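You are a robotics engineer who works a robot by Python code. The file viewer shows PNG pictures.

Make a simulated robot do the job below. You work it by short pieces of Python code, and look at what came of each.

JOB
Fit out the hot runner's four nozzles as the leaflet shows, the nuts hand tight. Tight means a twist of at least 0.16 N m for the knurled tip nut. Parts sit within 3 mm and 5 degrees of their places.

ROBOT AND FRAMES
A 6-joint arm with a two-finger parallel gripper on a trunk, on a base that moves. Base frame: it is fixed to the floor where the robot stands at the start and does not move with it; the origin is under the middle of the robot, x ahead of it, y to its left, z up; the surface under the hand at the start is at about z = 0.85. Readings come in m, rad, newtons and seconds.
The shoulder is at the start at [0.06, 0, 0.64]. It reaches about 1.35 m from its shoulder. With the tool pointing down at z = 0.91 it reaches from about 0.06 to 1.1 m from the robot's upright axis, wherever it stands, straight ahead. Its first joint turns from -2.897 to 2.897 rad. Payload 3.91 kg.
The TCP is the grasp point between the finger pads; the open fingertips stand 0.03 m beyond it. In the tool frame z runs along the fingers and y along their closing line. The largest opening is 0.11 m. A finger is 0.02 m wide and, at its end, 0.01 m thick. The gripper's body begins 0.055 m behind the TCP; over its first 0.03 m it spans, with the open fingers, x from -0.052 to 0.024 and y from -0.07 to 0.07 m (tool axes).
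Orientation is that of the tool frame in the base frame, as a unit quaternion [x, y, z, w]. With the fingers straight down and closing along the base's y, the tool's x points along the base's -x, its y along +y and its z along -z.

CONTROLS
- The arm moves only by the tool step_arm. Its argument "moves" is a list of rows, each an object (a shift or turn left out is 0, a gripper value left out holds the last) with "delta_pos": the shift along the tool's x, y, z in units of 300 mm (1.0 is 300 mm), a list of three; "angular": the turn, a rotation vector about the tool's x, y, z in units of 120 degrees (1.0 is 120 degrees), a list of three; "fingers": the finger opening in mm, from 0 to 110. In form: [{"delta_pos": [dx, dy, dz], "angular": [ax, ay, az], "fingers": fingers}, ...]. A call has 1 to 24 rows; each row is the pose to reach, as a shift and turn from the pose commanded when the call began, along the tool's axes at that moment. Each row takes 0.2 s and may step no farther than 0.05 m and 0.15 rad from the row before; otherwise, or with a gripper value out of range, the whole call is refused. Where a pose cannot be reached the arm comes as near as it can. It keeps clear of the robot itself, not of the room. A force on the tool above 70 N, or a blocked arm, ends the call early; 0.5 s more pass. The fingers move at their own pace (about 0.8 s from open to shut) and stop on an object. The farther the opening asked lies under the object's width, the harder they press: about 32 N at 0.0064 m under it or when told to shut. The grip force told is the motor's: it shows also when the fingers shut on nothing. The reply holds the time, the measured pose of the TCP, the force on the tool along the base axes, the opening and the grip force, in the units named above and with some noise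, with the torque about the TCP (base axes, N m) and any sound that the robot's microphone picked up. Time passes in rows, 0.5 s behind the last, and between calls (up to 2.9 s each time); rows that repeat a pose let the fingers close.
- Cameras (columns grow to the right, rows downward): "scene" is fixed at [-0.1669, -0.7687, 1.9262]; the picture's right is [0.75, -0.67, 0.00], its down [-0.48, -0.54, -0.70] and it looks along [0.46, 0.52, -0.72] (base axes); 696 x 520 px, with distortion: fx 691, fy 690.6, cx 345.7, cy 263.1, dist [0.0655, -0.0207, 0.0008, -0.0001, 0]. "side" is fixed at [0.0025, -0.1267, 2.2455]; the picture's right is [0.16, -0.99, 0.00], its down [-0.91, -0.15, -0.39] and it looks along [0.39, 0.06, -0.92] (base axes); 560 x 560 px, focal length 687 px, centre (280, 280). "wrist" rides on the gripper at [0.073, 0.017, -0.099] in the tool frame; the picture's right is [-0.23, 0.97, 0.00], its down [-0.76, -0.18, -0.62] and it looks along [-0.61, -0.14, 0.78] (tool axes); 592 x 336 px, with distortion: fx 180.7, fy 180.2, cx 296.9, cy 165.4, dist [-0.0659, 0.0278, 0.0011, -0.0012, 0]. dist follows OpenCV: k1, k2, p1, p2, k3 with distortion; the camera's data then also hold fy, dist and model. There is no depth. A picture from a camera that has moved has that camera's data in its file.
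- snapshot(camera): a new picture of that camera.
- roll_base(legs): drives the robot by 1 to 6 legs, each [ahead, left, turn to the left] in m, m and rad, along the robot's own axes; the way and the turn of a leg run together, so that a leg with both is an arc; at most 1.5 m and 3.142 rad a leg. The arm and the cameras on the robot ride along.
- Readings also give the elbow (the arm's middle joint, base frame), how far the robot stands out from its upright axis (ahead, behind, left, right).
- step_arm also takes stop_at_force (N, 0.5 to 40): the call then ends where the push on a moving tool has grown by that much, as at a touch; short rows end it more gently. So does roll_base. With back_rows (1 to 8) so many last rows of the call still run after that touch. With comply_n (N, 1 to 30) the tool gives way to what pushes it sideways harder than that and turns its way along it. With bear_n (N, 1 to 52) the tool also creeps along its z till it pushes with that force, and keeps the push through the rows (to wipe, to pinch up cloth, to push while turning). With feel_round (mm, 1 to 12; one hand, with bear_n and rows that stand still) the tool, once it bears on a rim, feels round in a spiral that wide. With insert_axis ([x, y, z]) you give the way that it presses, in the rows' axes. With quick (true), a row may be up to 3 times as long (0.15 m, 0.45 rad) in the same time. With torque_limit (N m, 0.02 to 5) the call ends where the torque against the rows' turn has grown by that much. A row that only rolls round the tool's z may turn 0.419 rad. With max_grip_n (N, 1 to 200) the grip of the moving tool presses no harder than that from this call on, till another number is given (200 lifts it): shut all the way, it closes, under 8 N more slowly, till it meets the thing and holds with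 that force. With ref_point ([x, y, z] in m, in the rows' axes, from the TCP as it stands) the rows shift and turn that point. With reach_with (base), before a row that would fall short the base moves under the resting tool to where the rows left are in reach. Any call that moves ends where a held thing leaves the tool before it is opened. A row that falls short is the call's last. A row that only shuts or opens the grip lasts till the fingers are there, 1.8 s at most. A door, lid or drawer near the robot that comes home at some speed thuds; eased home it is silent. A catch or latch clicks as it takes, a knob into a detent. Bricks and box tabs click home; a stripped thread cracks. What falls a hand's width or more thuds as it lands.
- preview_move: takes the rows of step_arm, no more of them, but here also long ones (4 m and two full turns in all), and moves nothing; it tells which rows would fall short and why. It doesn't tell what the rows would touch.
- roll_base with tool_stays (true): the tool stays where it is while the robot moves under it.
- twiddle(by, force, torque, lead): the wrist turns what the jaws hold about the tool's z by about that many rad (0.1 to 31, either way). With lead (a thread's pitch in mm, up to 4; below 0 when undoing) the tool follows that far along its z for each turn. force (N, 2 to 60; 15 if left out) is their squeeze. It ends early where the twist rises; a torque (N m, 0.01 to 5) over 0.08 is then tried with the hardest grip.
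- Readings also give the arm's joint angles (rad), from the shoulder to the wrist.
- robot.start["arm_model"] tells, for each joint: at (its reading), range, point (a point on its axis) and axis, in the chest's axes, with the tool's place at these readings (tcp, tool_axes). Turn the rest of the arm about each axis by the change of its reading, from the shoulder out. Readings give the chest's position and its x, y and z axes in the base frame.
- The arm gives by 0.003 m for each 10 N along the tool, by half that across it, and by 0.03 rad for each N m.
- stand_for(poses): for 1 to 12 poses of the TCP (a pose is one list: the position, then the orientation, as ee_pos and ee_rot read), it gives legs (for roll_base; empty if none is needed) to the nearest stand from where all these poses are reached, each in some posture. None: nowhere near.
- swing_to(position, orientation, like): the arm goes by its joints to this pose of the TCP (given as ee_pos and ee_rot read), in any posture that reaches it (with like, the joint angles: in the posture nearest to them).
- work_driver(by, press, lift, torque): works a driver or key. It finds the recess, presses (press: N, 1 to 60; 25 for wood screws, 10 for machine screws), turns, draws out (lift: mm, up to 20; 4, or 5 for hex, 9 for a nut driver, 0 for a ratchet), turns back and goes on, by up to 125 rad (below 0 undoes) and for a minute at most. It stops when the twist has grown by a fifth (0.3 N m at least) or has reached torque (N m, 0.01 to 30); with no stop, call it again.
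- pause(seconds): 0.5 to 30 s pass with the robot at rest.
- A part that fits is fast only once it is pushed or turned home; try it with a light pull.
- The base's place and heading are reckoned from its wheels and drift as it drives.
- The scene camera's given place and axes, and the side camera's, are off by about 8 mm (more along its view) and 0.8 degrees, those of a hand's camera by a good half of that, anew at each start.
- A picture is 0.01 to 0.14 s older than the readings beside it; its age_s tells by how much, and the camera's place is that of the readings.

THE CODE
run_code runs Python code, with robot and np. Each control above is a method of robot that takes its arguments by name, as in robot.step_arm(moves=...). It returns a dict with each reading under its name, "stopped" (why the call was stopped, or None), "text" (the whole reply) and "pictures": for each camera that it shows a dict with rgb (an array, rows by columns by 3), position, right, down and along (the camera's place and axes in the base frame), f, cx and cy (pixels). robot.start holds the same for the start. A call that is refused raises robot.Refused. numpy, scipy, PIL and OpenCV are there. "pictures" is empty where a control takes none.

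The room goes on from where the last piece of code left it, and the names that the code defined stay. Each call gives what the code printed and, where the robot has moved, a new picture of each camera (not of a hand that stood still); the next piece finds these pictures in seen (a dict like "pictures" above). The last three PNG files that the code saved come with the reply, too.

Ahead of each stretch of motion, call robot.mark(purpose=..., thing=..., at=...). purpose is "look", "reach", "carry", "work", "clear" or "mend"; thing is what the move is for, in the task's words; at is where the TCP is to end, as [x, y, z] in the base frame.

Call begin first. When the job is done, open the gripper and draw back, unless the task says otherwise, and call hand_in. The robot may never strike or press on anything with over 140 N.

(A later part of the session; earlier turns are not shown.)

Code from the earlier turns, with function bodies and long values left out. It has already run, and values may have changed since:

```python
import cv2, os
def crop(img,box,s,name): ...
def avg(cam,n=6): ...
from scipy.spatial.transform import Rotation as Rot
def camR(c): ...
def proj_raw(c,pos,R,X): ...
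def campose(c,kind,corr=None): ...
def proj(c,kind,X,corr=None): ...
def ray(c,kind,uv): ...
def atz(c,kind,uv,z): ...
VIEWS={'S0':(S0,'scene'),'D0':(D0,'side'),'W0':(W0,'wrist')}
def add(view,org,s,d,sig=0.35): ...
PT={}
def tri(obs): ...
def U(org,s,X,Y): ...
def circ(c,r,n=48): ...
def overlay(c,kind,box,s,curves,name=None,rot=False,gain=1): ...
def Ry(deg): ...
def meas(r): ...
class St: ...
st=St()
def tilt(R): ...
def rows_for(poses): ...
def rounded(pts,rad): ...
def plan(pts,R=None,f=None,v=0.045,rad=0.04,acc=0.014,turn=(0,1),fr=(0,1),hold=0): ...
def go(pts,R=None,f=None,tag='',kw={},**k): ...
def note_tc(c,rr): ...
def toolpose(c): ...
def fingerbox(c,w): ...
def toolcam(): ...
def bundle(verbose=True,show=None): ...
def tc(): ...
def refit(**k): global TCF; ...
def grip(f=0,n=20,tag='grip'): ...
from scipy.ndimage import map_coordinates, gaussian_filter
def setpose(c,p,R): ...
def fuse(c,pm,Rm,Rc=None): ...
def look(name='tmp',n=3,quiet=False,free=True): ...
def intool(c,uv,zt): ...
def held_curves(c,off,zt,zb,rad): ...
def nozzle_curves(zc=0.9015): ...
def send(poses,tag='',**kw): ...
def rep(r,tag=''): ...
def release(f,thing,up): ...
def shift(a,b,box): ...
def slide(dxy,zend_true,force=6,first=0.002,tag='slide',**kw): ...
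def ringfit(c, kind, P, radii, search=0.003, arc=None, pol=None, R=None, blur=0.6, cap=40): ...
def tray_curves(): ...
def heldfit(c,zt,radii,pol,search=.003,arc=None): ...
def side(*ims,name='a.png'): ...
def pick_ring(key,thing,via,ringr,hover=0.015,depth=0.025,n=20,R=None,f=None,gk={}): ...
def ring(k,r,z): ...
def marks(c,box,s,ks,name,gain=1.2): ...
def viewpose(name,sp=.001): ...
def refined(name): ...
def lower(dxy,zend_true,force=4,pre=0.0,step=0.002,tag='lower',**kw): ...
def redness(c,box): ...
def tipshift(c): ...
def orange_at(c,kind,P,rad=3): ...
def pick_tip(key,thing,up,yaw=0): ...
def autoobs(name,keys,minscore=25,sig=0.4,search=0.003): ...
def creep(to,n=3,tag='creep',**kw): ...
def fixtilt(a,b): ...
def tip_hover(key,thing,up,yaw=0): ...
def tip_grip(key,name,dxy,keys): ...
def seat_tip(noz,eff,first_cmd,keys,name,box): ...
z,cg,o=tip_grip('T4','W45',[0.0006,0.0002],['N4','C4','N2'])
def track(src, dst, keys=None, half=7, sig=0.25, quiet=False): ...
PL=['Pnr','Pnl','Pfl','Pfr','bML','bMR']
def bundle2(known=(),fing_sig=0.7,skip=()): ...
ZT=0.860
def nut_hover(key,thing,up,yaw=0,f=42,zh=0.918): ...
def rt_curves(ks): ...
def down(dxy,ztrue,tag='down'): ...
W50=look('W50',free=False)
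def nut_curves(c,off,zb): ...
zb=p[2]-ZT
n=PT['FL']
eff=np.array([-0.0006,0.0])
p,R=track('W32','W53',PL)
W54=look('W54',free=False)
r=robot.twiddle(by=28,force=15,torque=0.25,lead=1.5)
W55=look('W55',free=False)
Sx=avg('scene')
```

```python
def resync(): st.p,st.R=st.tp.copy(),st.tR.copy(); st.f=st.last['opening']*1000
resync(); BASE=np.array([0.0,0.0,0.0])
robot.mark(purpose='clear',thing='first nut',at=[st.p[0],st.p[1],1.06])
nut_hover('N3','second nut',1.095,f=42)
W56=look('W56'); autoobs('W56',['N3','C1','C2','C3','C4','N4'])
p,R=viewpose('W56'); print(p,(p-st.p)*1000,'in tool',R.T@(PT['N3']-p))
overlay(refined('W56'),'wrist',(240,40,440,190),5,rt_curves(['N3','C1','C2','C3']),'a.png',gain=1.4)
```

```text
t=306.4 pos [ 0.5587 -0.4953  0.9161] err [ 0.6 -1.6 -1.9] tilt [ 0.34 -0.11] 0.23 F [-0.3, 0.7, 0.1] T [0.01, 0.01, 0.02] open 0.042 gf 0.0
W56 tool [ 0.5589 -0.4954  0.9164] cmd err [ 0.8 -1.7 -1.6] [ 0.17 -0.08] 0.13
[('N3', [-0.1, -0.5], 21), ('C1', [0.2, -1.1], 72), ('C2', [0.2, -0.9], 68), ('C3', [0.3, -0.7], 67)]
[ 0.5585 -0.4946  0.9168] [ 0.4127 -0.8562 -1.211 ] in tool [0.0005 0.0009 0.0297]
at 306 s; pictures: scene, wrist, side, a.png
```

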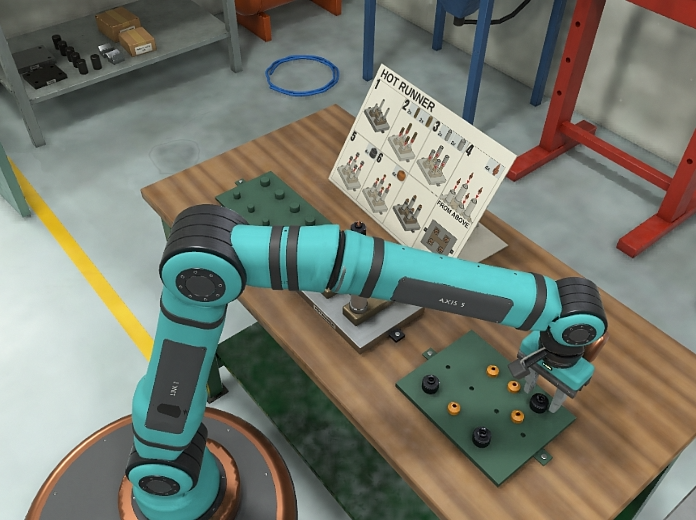

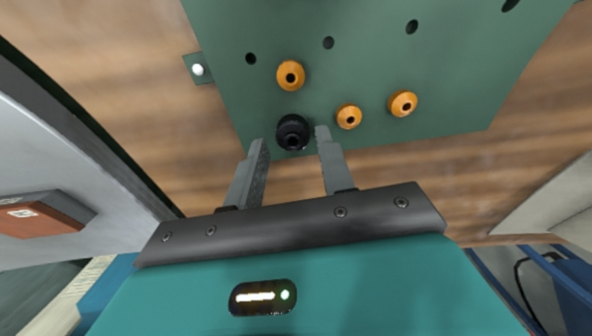

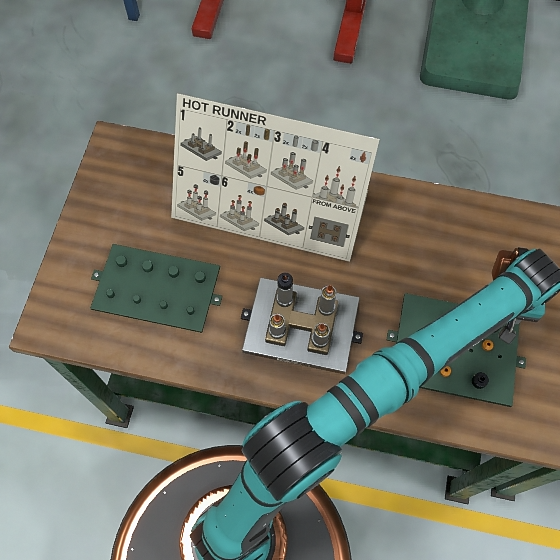

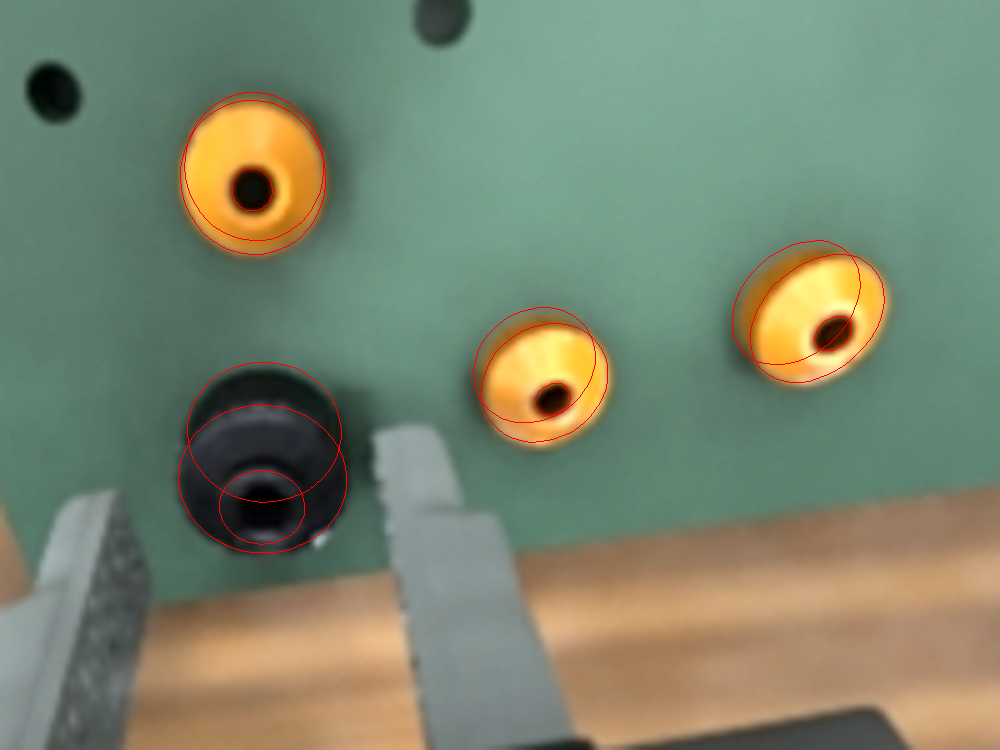

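```python
def darkshift(ref,c,box=(277,118,305,171),lo=25,hi=75):
    f=lambda c: gaussian_filter(np.clip((c['rgb'][box[1]:box[3],box[0]:box[2],1].astype(np.float32)-lo)/(hi-lo),0.3,1),0.5)
    M=np.eye(2,3,dtype=np.float32); cc,M=cv2.findTransformECC(f(ref),f(c),M,cv2.MOTION_TRANSLATION,(3,100,1e-6),None,1); return M[:,2],cc
NOSE0=U((255,105),12,437,608); ZN0=0.8975-0.8873
def nut_grip(key,name,dxy,keys):
    st.err=np.array([0,0,0.7*(p[2]-st.p[2])])
    down(dxy,0.8975); r=grip(0,25); assert 0.028<r['opening']<0.031
    c=look(name,free=False); autoobs(name,keys); q,R=viewpose(name); print('visual',q,(q-st.p)*1000,'map in tool',R.T@(PT[key]-q))
    sh,cc=darkshift(W50,c); o=intool(c,NOSE0+sh,q[2]-0.8873)-intool(c,NOSE0,ZN0); print('shift',sh,cc,'rel first nut',o*1000)
    return np.array([-0.0001+o[0],-0.0007]),q[2]-ZT,c
def nut_carry(noz,thing,via,src,name,box):
    n=PT[noz]; robot.mark(purpose='carry',thing=thing,at=[n[0],n[1],n[2]+zb])
    q=n+np.array([eff[0],-eff[1],zb+0.03])-BASE
    go([[st.p[0],st.p[1],1.0]]+via+[[q[0],q[1]-0.03,via[-1][2]-0.003],q],Ry(0),rad=0.05,acc=0.011,hold=1)
    c=look(name); p,R=track(src,name,PL); d=n[:2]+np.array([eff[0],-eff[1]])-p[:2]; print(p,'err',(p-st.p)*1000,'d',d*1000)
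    side(overlay(refined(name),'wrist',box,4,nozzle_curves(),gain=1.1),overlay(cg,'wrist',(265,110,318,180),8,nut_curves(cg,eff,zb),gain=2))
    return p,d
eff,zb,cg=nut_grip('N3','W57',[-0.0002,0.0008],['C1','C2','C3'])
BASE=np.array([0.0005,0.0003,0])
p,d=nut_carry('FR','second nut',[[0.54,-0.3,1.078]],'W37','W58',(225,0,435,180))
```

```text
down t=307.9 pos [ 0.5591 -0.4923  0.8994] err [1.2 0.6 1.1] tilt [ 0.34 -0.11] 0.23 F [0.2, -0.4, -0.2] T [0.0, 0.0, 0.01] open 0.042 gf 0.1
grip t=308.8 pos [ 0.559  -0.4922  0.8997] err [1.1 0.7 1.4] tilt [0.23 0.  ] 0.23 F [0.6, 0.1, 1.6] T [0.02, -0.07, 0.0] open 0.0293 gf 25.4
    ['mean force: [0.43, -0.19, 0.7]']
W57 tool [ 0.5592 -0.4922  0.8995] cmd err [1.4 0.7 1.2] [ 0.16 -0.04] 0.2
[('C1', [0.3, -0.5], 71), ('C2', [0.3, -0.5], 65), ('C3', [0.4, -0.5], 67)]
visual [ 0.5589 -0.4917  0.8996] [0.9996 1.1911 1.2326] map in tool [ 0.0008 -0.002   0.0125]
shift [-1.4198 -2.7424] 0.9254332514032224 rel first nut [ 1.3324 -0.8194  2.0803]
 t=312.8 pos [ 0.5326 -0.137   1.0614] err [1.4 0.6 2. ] tilt [0.23 0.  ] 0.23 F [0.9, 0.0, -0.2] T [0.0, -0.03, 0.0] open 0.0293 gf 25.7
W58 tool [ 0.5328 -0.1366  1.0608] cmd err [1.5 1.1 1.4] [ 0.08 -0.04] 0.07
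[('Pfr', [-0.2, -0.3], 1.0), ('bML', [-0.0, -0.1], 0.99), ('bMR', [-0.1, -0.6], 0.99)]
[ 0.5331 -0.1366  1.0604] err [1.8517 1.0455 1.0254] d [-1.3517 -0.7455]
at 313 s; pictures: scene, wrist, side, a.png
```

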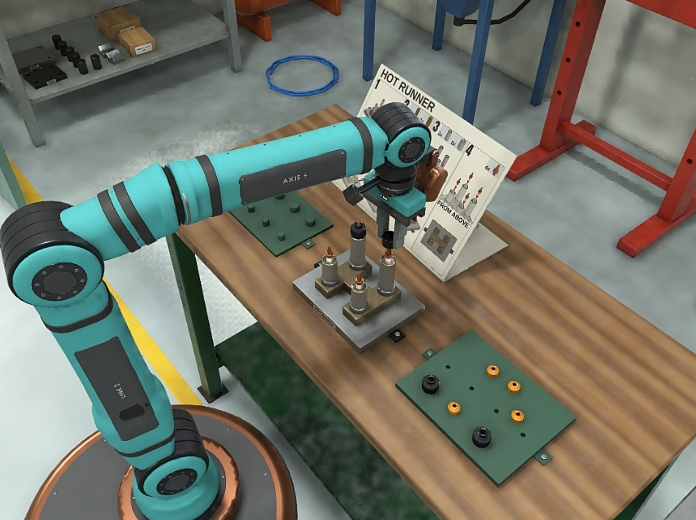

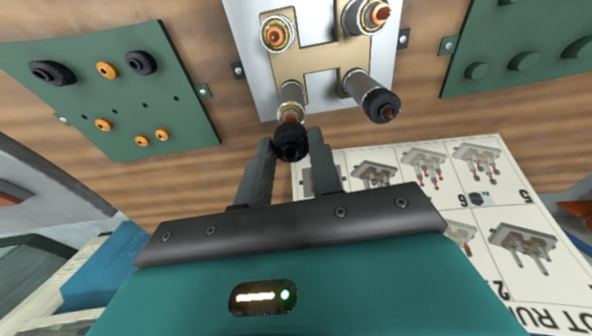

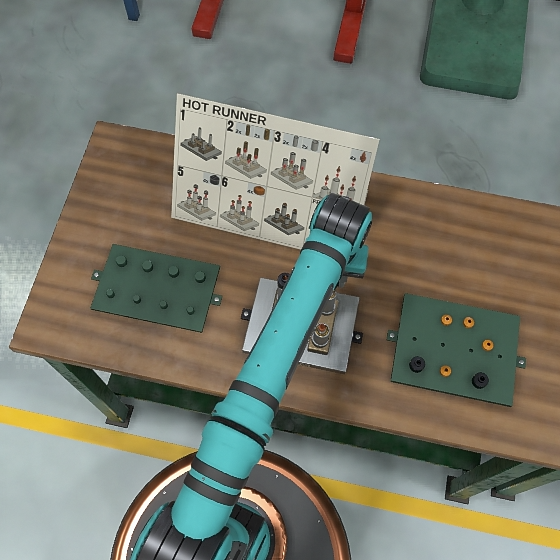

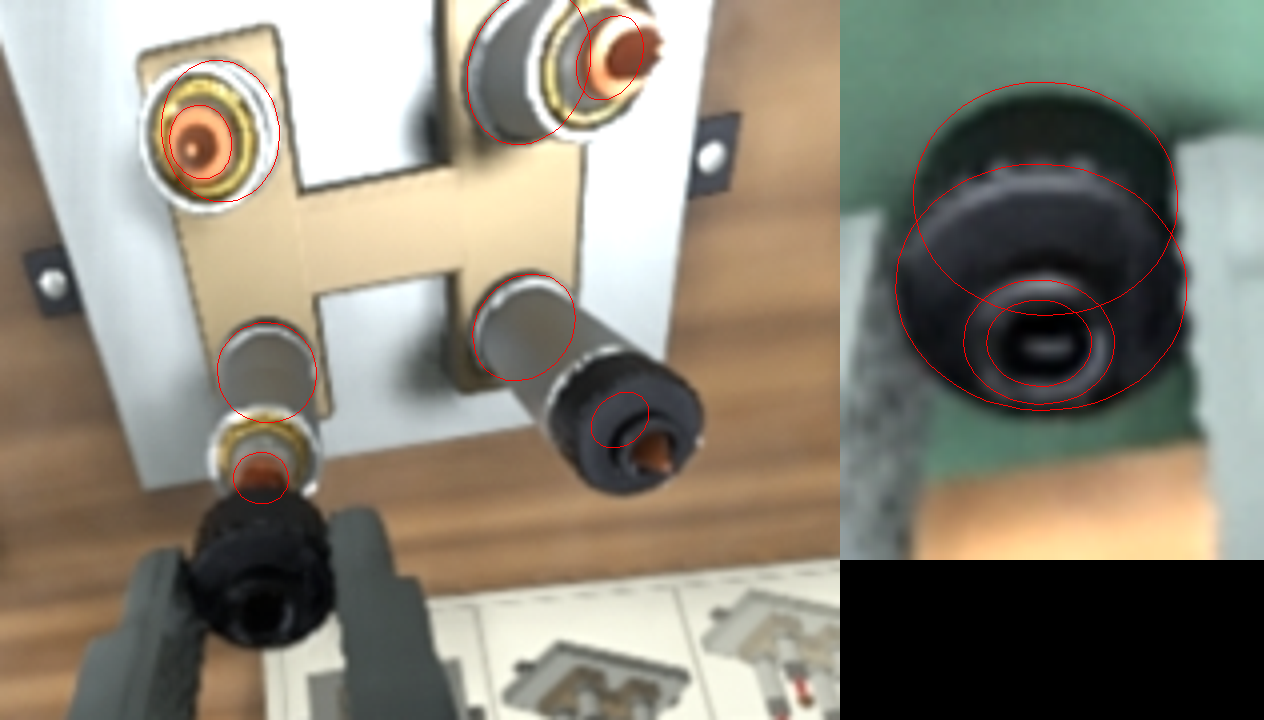

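```python
def nut_lower(noz,dxy,src,name):
    n=PT[noz]; st.err=np.array([0,0,0.7*(p[2]-st.p[2])])
    r=lower(dxy,n[2]+zb-0.007,force=6,step=0.004)
    c=look(name,free=False); q,R=track(src,name,PL); print(q,'nut bottom rel nozzle top',(q[2]-zb-n[2])*1000,'tool-nozzle',(q-n)[:2]*1000)
    return q,r
q,r=nut_lower('FR',[-0.0009,-0.0004],'W37','W59')
```

```text
lower t=315.7 pos [ 0.5319 -0.1382  1.0269] err [ 1.6 -0.2  5.2] tilt [0.23 0.  ] 0.23 F [2.0, 1.6, 0.4] T [0.01, -0.04, -0.03] open 0.0294 gf 25.9
    ["stopped in row 11: the force on the tool changed by as much as was asked; the commanded pose now lies on the row's line, as far along as the tool got"]
W59 tool [ 0.5319 -0.1383  1.0267] cmd err [ 1.5 -0.2 -0.2] [ 0.2  -0.03] 0.24
[('Pfr', [-0.2, 0.4], 1.0), ('bML', [-0.9, 1.0], 0.99), ('bMR', [-0.3, 0.8], 0.99)]
[ 0.531  -0.1376  1.0263] nut bottom rel nozzle top -3.0366317187089376 tool-nozzle [0.4711 0.4465]
at 316 s; pictures: scene, wrist, side
```

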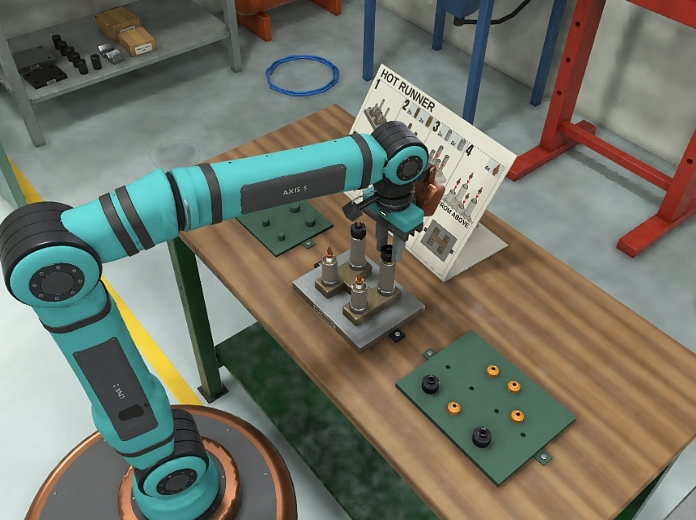

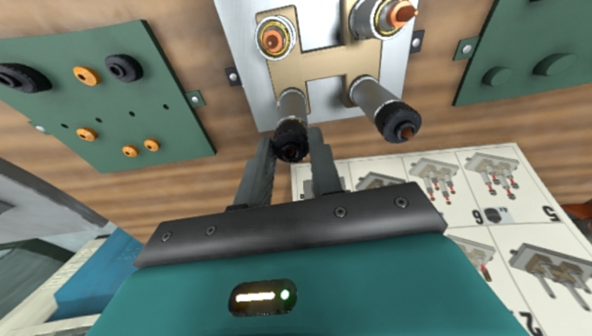

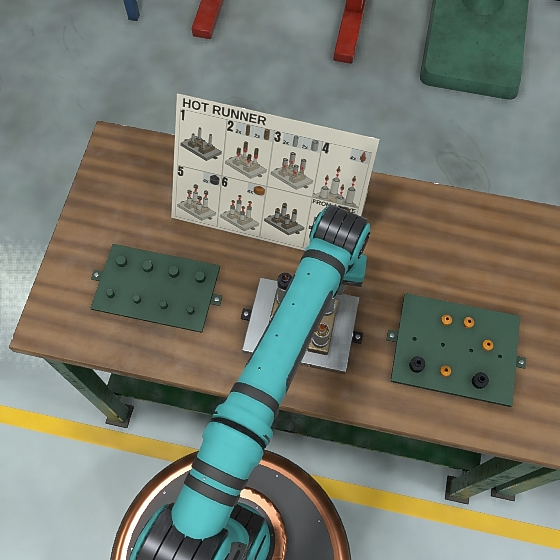

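```python
def tighten(noz,thing,name):
    n=PT[noz]; robot.mark(purpose='work',thing=thing,at=[n[0],n[1],st.p[2]-0.006])
    r=robot.twiddle(by=31,force=15,torque=0.25,lead=1.5); st.last=r
    print([l for l in r['text'].split('\n') if l.startswith(('time','ee_pos','mean','fingers r','strokes','stopped','sound','heard')) or ':' not in l], r['stopped'])
    c=look(name,free=False); Sx=avg('scene'); u,v=proj(Sx,'scene',n)[0].round().astype(int)
    side(overlay(c,'wrist',(240,70,340,190),5,[],gain=1.5),overlay(Sx,'scene',(u-25,v-27,u+25,v+33),10,[],gain=1.3))
    return r
r=tighten('FR','second nut','W60'); print(r['text'][-200:])
```

```text
['time_s: 375.3', 'ee_pos: [0.5325, -0.1384, 1.0213]', 'mean force: [-0.31, -0.35, -0.03]', 'fingers rolled: 18.5', 'strokes: 7'] None
W60 tool [ 0.5317 -0.1382  1.0213] cmd err [ 1.3 -0.2 -5.6] [-0.53  0.05] -159.51
27, 0.0]
stands out: [0.631, 0.305, 0.305, 0.305]
chest position: [0.061, -0.0001, 0.6377]
chest axes: [[1.0, 0.0, -0.0021], [0.0, 1.0, 0.0003], [0.0021, -0.0003, 1.0]]
fingers rolled: 18.5
strokes: 7
at 375 s; pictures: scene, wrist, side, a.png
```

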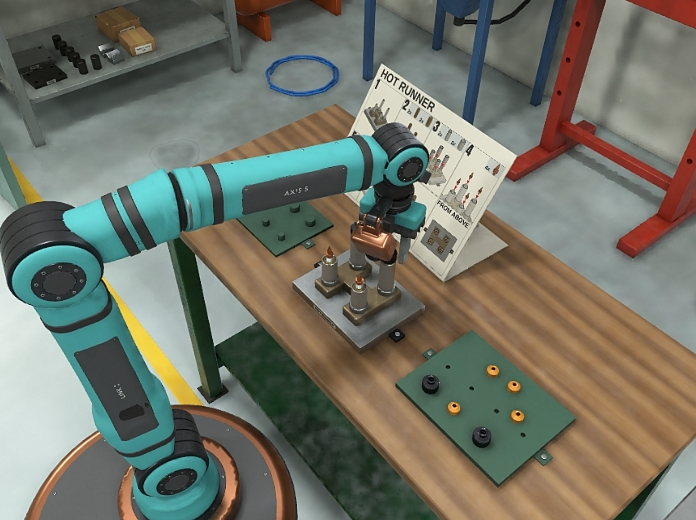

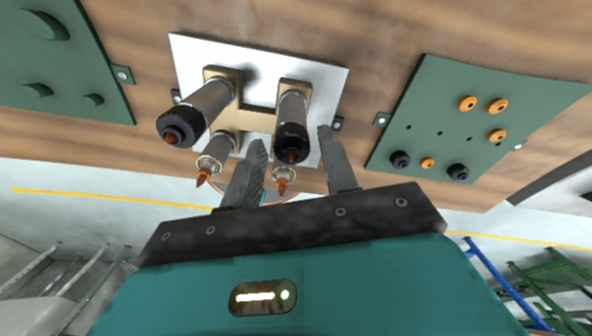

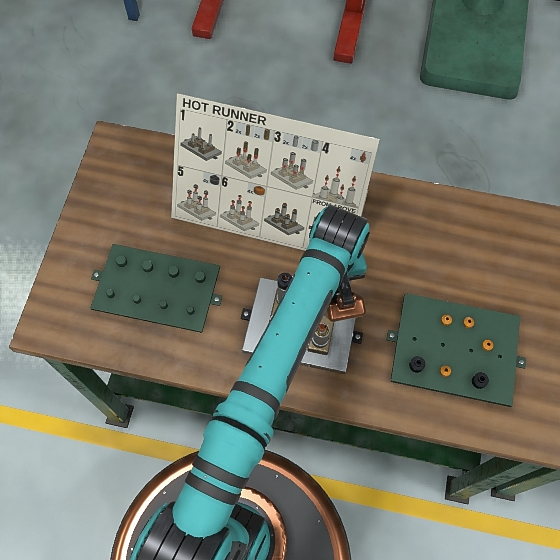

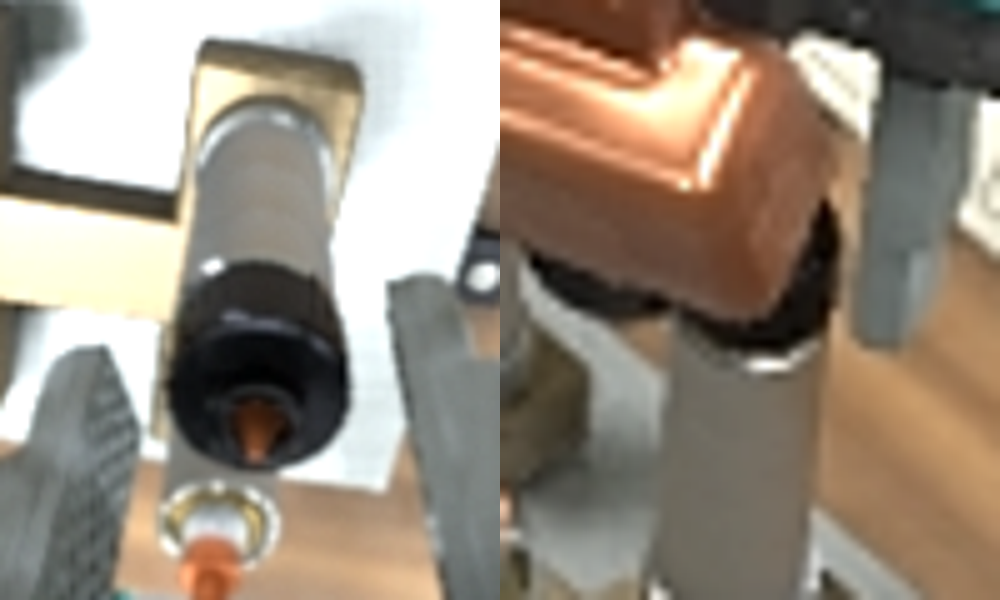

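```python
def tw(by):
    r=robot.twiddle(by=by,force=15,torque=0.25,lead=1.5); st.last=r
    print([l for l in r['text'].split('\n') if l.startswith(('time','ee_pos','mean','fingers r','strokes','stopped','sound','heard','joint a')) or ':' not in l], r['stopped']); return r
def nutpic(noz,name):
    c=look(name,free=False); Sx=avg('scene'); u,v=proj(Sx,'scene',PT[noz])[0].round().astype(int)
    side(overlay(c,'wrist',(240,70,340,190),5,[],gain=1.5),overlay(Sx,'scene',(u-25,v-27,u+25,v+33),10,[],gain=1.3))
r=tw(12.5); nutpic('FR','W61')
overlay(VIEWS['W60'][0],'wrist',(140,20,380,220),5,nozzle_curves()+[PT[k][None] for k in PL],'b.png')
```

```text
['time_s: 435.4', 'ee_pos: [0.5327, -0.1374, 1.0196]', 'mean force: [0.09, -0.54, -0.21]', 'joint angles: [0.286, -0.173, 0.0, 1.838, 0.007, 1.491, 2.922]', 'fingers rolled: 12.497', 'strokes: 7'] None
W61 tool [ 0.5325 -0.1381  1.0191] cmd err [ 2.1 -0.  -7.8] [-0.91  0.67] 176.25
at 435 s; pictures: scene, wrist, side, a.png, b.png
```

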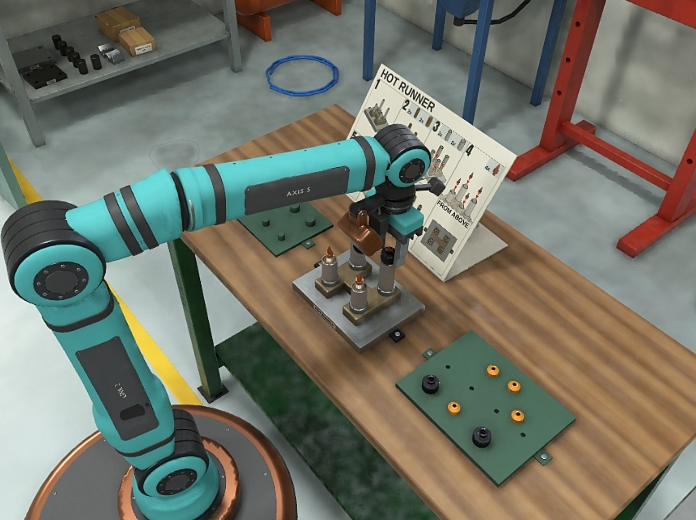

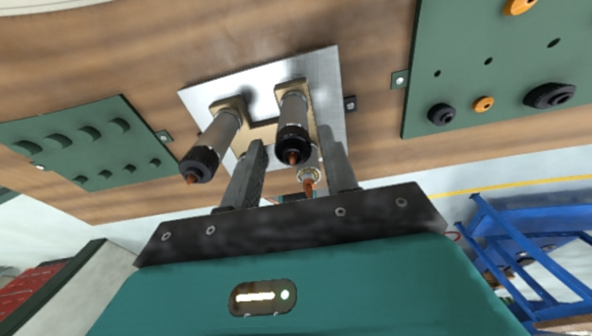

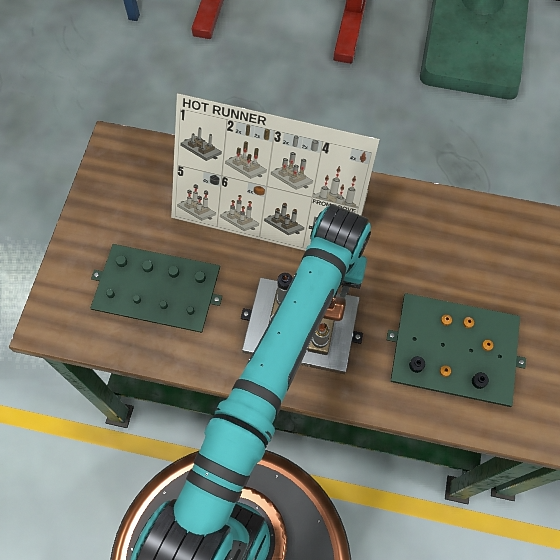

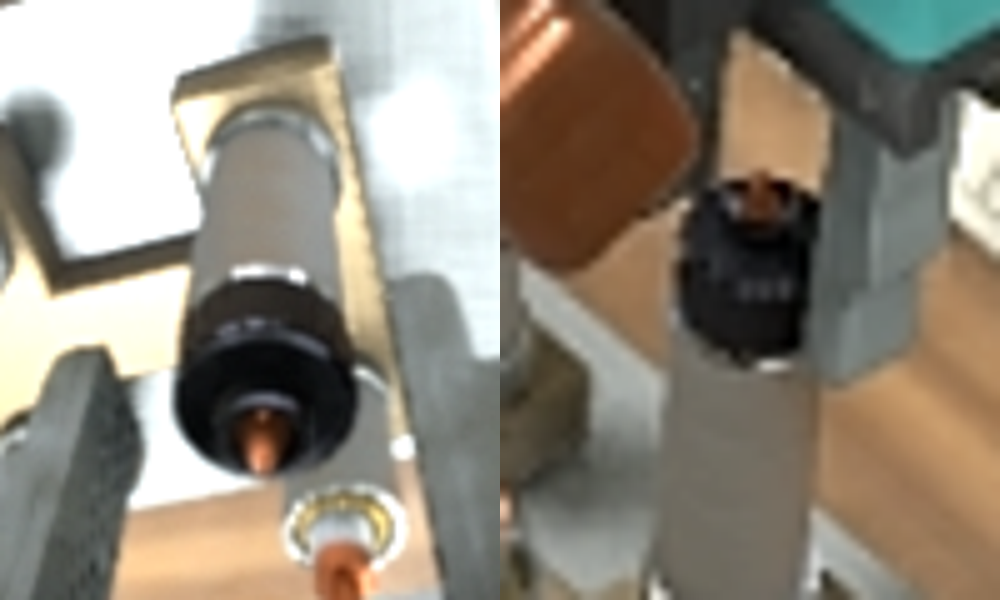

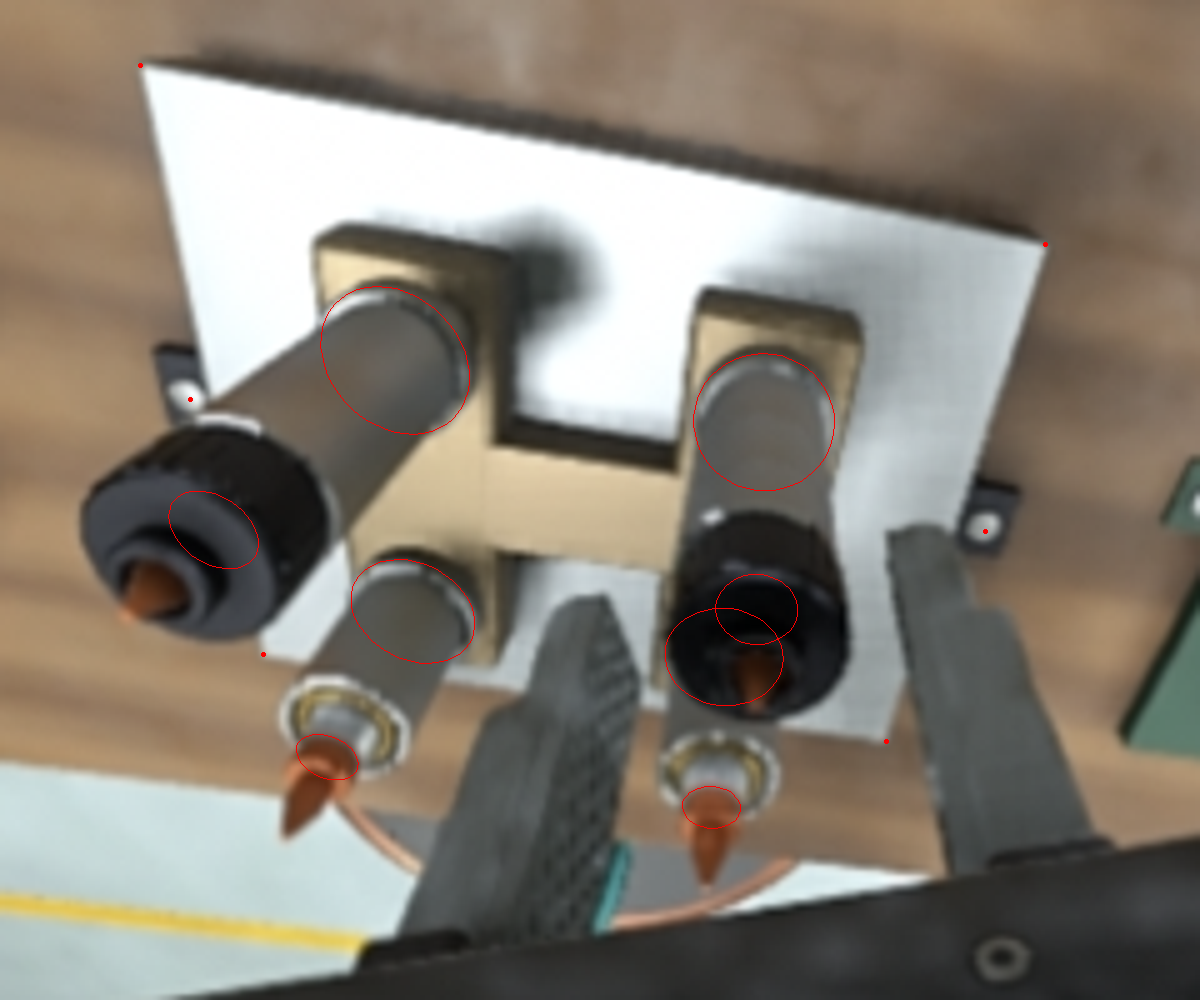

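```python
def nutrings(noz,zbot): return [ring(noz,r,zbot+z) for z,r in((.0195,.0146),(.0273,.0072))]+[np.array([[PT[noz][0],PT[noz][1],PT[noz][2]+.0265]])]
W60=VIEWS['W60'][0]; W61=VIEWS['W61'][0]
box=(268,112,316,175)
side(overlay(W54,'wrist',box,8,nutrings('FL',.9843),gain=2.3),overlay(W55,'wrist',box,8,nutrings('FL',.9813),gain=2.3),overlay(W60,'wrist',box,8,nutrings('FR',.9813),gain=2.3),overlay(W61,'wrist',box,8,nutrings('FR',.9813),gain=2.3))
Sx=avg('scene',10); Dx=avg('side',6)
overlay(Sx,'scene',(340,212,410,280),16,nutrings('FL',.9813)+nutrings('FR',.9813),'b.png',gain=1.6)
```

```text
at 435 s; pictures: a.png, b.png
```

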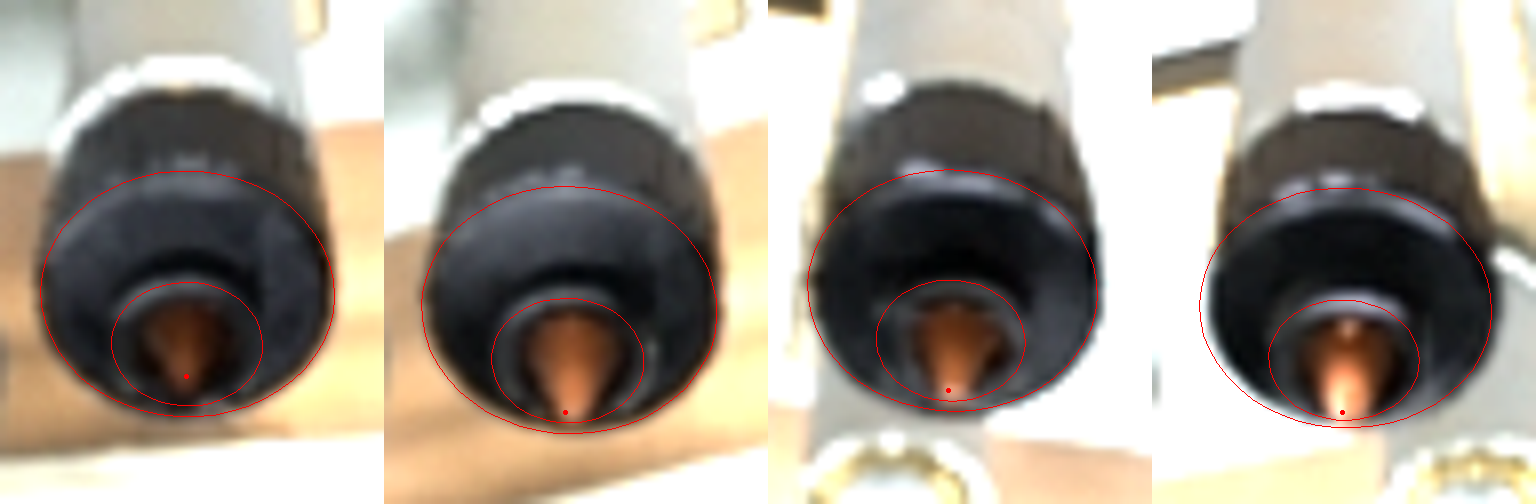

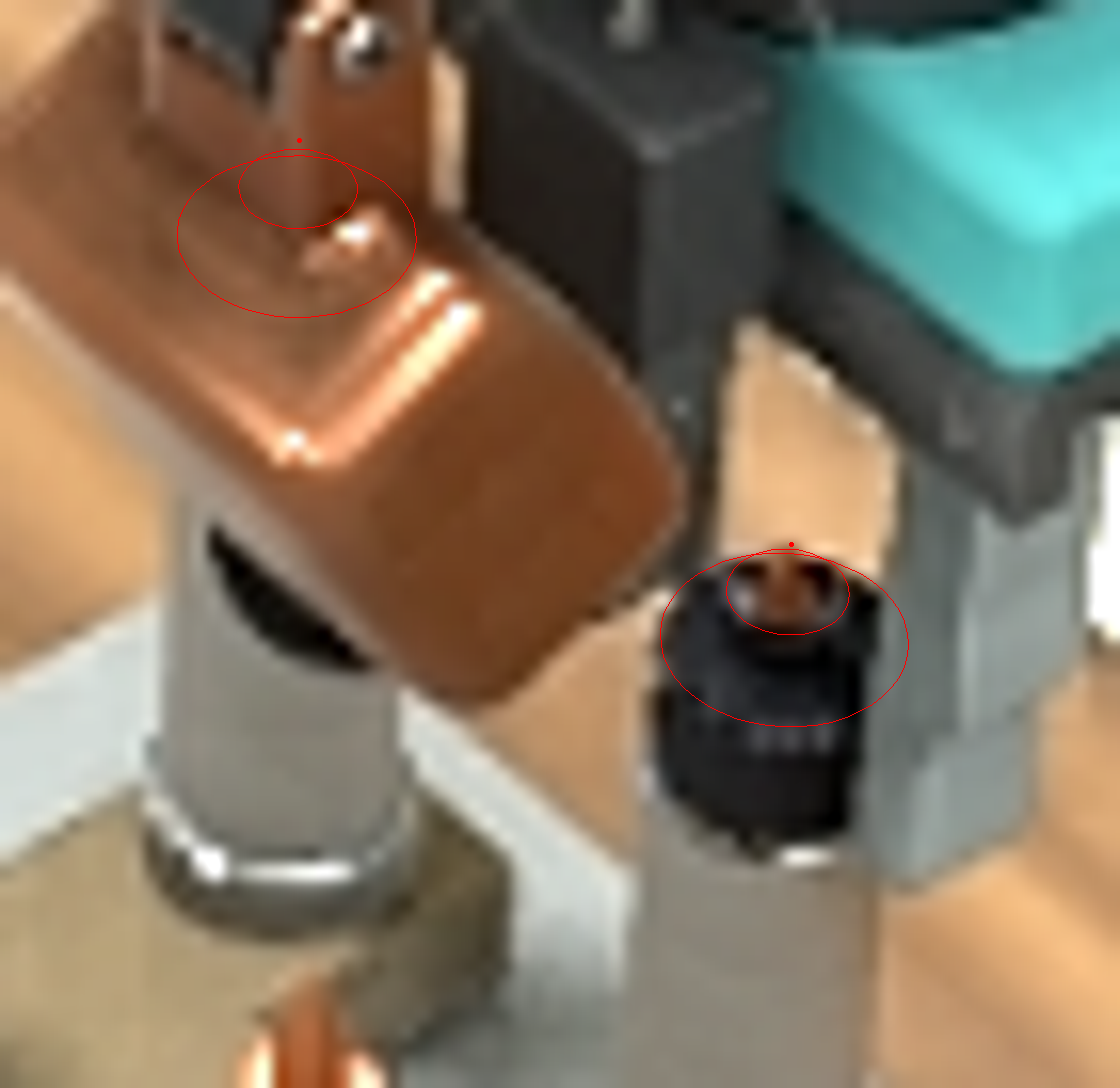

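```python
def yaw_of(R): return np.degrees(np.arctan2(-R[0,1],R[1,1]))
def swing_back(to_xy,yaw_now,yaw_to,z=None):
    # open fingers stay round the nut; roll back, with the small levelling spread over the rows
    a=st.p.copy(); b=np.array([to_xy[0],to_xy[1],a[2] if z is None else z]); tl=Rot.from_matrix(st.R@Ry(yaw_now).T).as_rotvec()
    parts=[(yaw_now,yaw_to)] if abs(yaw_to-yaw_now)<170 else [(yaw_now,(yaw_now+yaw_to)/2),((yaw_now+yaw_to)/2,yaw_to)]
    n=int(np.ceil(abs(yaw_to-yaw_now)/8.2)); assert n<=24
    rows=[]
    for i in range(n):
        u=(i+1)/n; y=yaw_now+(yaw_to-yaw_now)*u; R=Rot.from_rotvec(tl*(1-u)).as_matrix()@Ry(y); rows.append((a+(b-a)*u,R,None))
    return send(rows,'swing')
resync(); y0=yaw_of(st.R)-360; print(y0)
robot.mark(purpose='work',thing='second nut',at=[PT['FR'][0],PT['FR'][1],1.019])
swing_back([0.5313,-0.1378],y0,y0+168)
r=tw(6); nutpic('FR','W62')
```

```text
-183.75170767049434
swing t=440.2 pos [ 0.5305 -0.1367  1.0194] err [-0.8  1.1  0.3] tilt [ 0.08 -0.24] -15.87 F [0.4, 0.1, 0.1] T [-0.01, -0.01, -0.03] open 0.0458 gf 0.1
['time_s: 452.3', 'ee_pos: [0.5313, -0.1382, 1.0183]', 'mean force: [-0.46, -0.14, 0.46]', 'joint angles: [0.286, -0.18, 0.0, 1.847, 0.0, 1.477, 0.396]', 'fingers rolled: 0.227', 'strokes: 2', 'stopped: the twist at the wrist rose to the torque asked for'] the twist at the wrist rose to the torque asked for
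W62 tool [ 0.5313 -0.1382  1.0178] cmd err [-0.  -0.4 -1.2] [-0.3  -0.02] -39.11
at 452 s; pictures: scene, wrist, side, a.png
```

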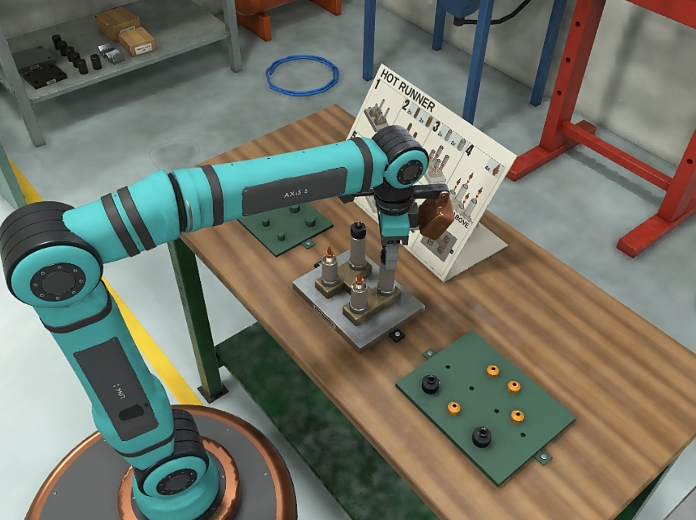

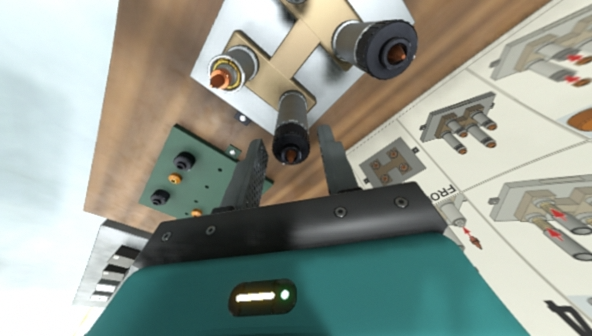

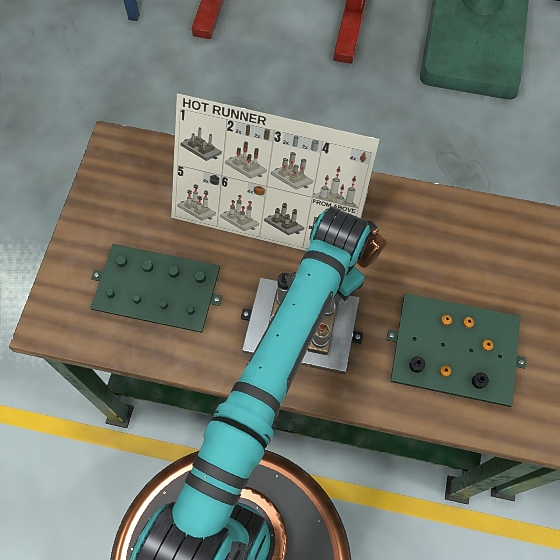

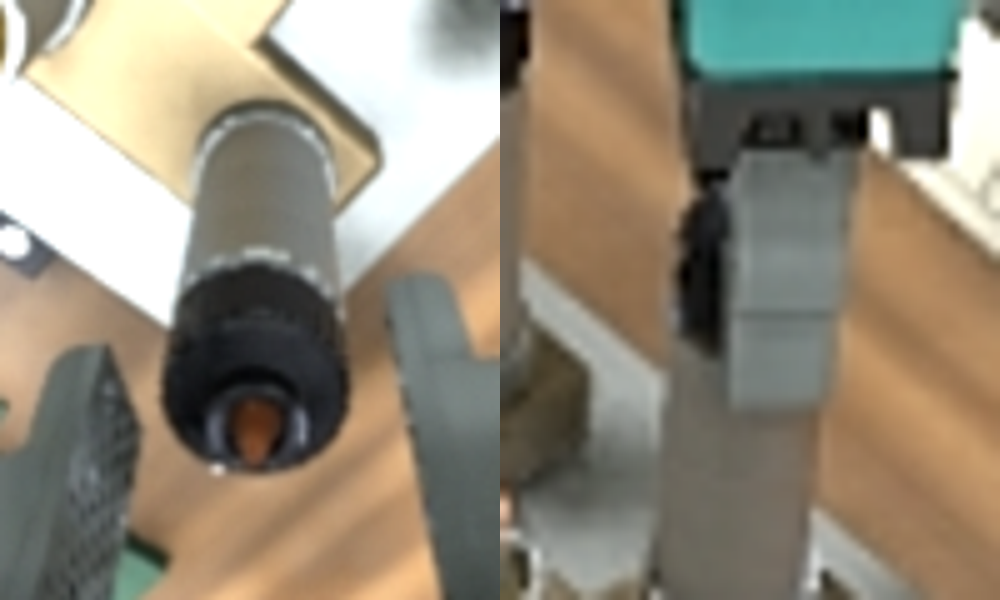

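```python
resync(); BASE=np.array([0.0,0.0,0.0])
robot.mark(purpose='clear',thing='second nut',at=[st.p[0],st.p[1],1.06])
nut_hover('N2','third nut',1.09,f=42)
W63=look('W63'); autoobs('W63',['N2','N4','C1','C2','C3','C4'])
p,R=viewpose('W63'); o=R.T@(PT['N2']-p); print(p,(p-st.p)*1000,'in tool',o)
overlay(refined('W63'),'wrist',(150,80,350,220),5,rt_curves(['N2','C4','C3','N4']),'a.png',gain=1.4)
```

```text
t=455.3 pos [ 0.4442 -0.3422  0.9177] err [-0.3 -1.9 -0.3] tilt [0.   0.23] -0.11 F [-0.1, 0.6, -0.2] T [0.0, 0.02, 0.05] open 0.0422 gf 0.1
W63 tool [ 0.4441 -0.3426  0.918 ] cmd err [-0.4 -2.3  0. ] [0.   0.09] -0.01
[('N2', [-1.4, 0.2], 19), ('N4', [-0.4, 0.2], 27), ('C3', [-1.5, 0.3], 39), ('C4', [-1.1, -0.2], 53)]
[ 0.4446 -0.3421  0.9187] [ 0.0638 -1.7716  0.7341] in tool [0.0001 0.0017 0.0315]
at 455 s; pictures: scene, wrist, side, a.png
```

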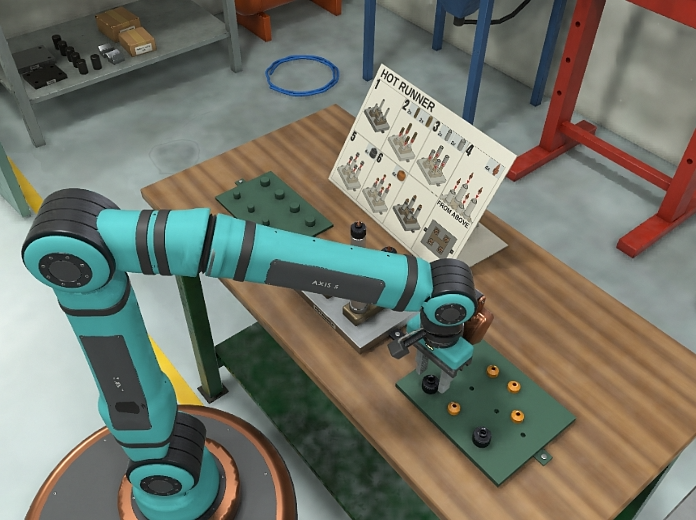

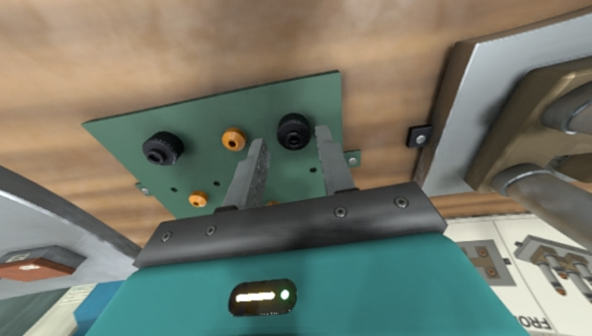

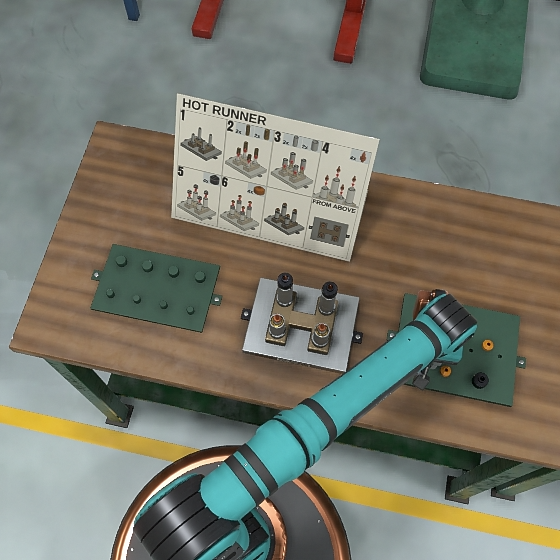

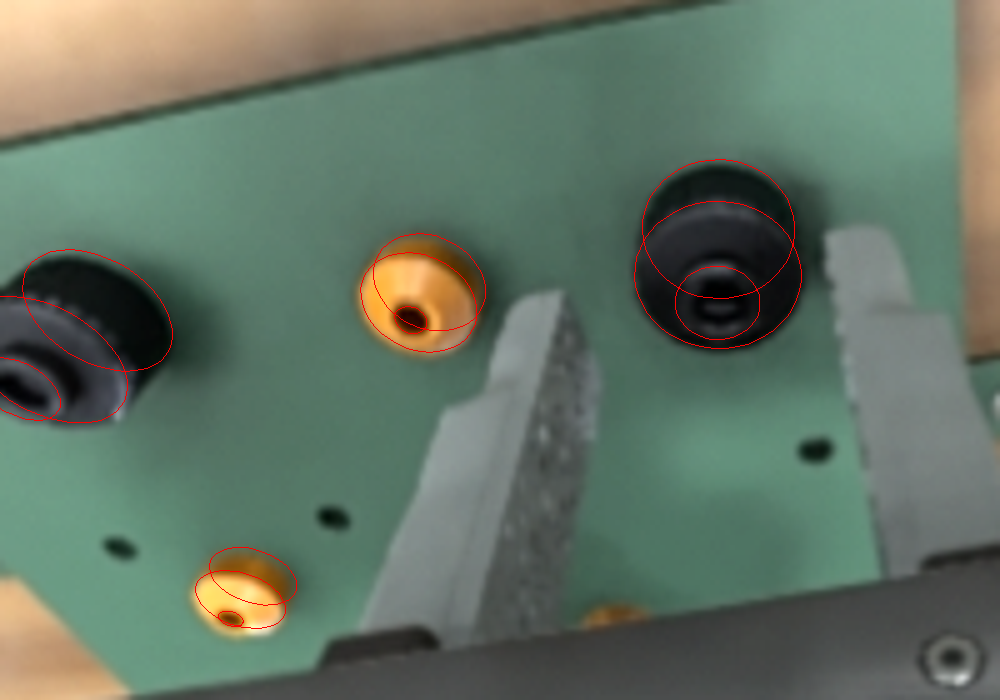

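```python
eff,zb,cg=nut_grip('N2','W64',[-0.0004,0.0006],['N4','C4','C3'])
add('W42',(160,40),6,dict(Pnr=(54,260),Pnl=(1075,42),Pfl=(1098,721),bML=(1129,418),NR=(247,629),NL=(784,538)),0.3)
BASE=np.array([0.0006,0.0003,0])
p,d=nut_carry('NL','third nut',[[0.452,-0.22,1.056]],'W42','W65',(160,30,370,210))
```

```text
down t=456.8 pos [ 0.4444 -0.3403  0.8964] err [ 0.3 -0.6 -0.6] tilt [0.   0.23] -0.11 F [-0.3, 0.6, -0.4] T [0.02, -0.03, 0.01] open 0.0422 gf 0.1
grip t=457.7 pos [ 0.4444 -0.3405  0.8964] err [ 0.3 -0.8 -0.6] tilt [ 0.23 -0.  ] -0.11 F [0.4, -0.5, 0.3] T [-0.01, -0.01, 0.02] open 0.0292 gf 24.4
    ['mean force: [0.32, -0.09, 0.06]']
W64 tool [ 0.4442 -0.3409  0.8971] cmd err [ 0.  -1.2  0.1] [ 0.2  -0.05] -0.09
[('N4', [0.2, 0.0], 28), ('C4', [0.1, -0.1], 57)]
visual [ 0.4439 -0.3407  0.8973] [-0.1925 -1.0447  0.2755] map in tool [-0.0006  0.0005  0.01  ]
shift [-0.1037 -0.0869] 0.9551800271393927 rel first nut [ 0.2584 -0.0101 -0.2384]
 t=461.0 pos [ 0.4618 -0.0443  1.0333] err [-1.5 -0.6  1. ] tilt [ 0.23 -0.  ] -0.11 F [0.1, 0.5, -0.5] T [0.03, 0.04, 0.0] open 0.0292 gf 24.5
W65 tool [ 0.4616 -0.0437  1.0331] cmd err [-1.7 -0.1  0.8] [ 0.16 -0.04] -0.02
[('Pnr', [0.2, -0.3], 0.99), ('Pnl', [0.8, -0.8], 1.0), ('Pfl', [1.1, -0.3], 0.97), ('bML', [0.5, -0.6], 0.99)]
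[ 0.4622 -0.045   1.0327] err [-1.1614 -1.29    0.3072] d [1.7614 1.59  ]
at 461 s; pictures: scene, wrist, side, a.png
```

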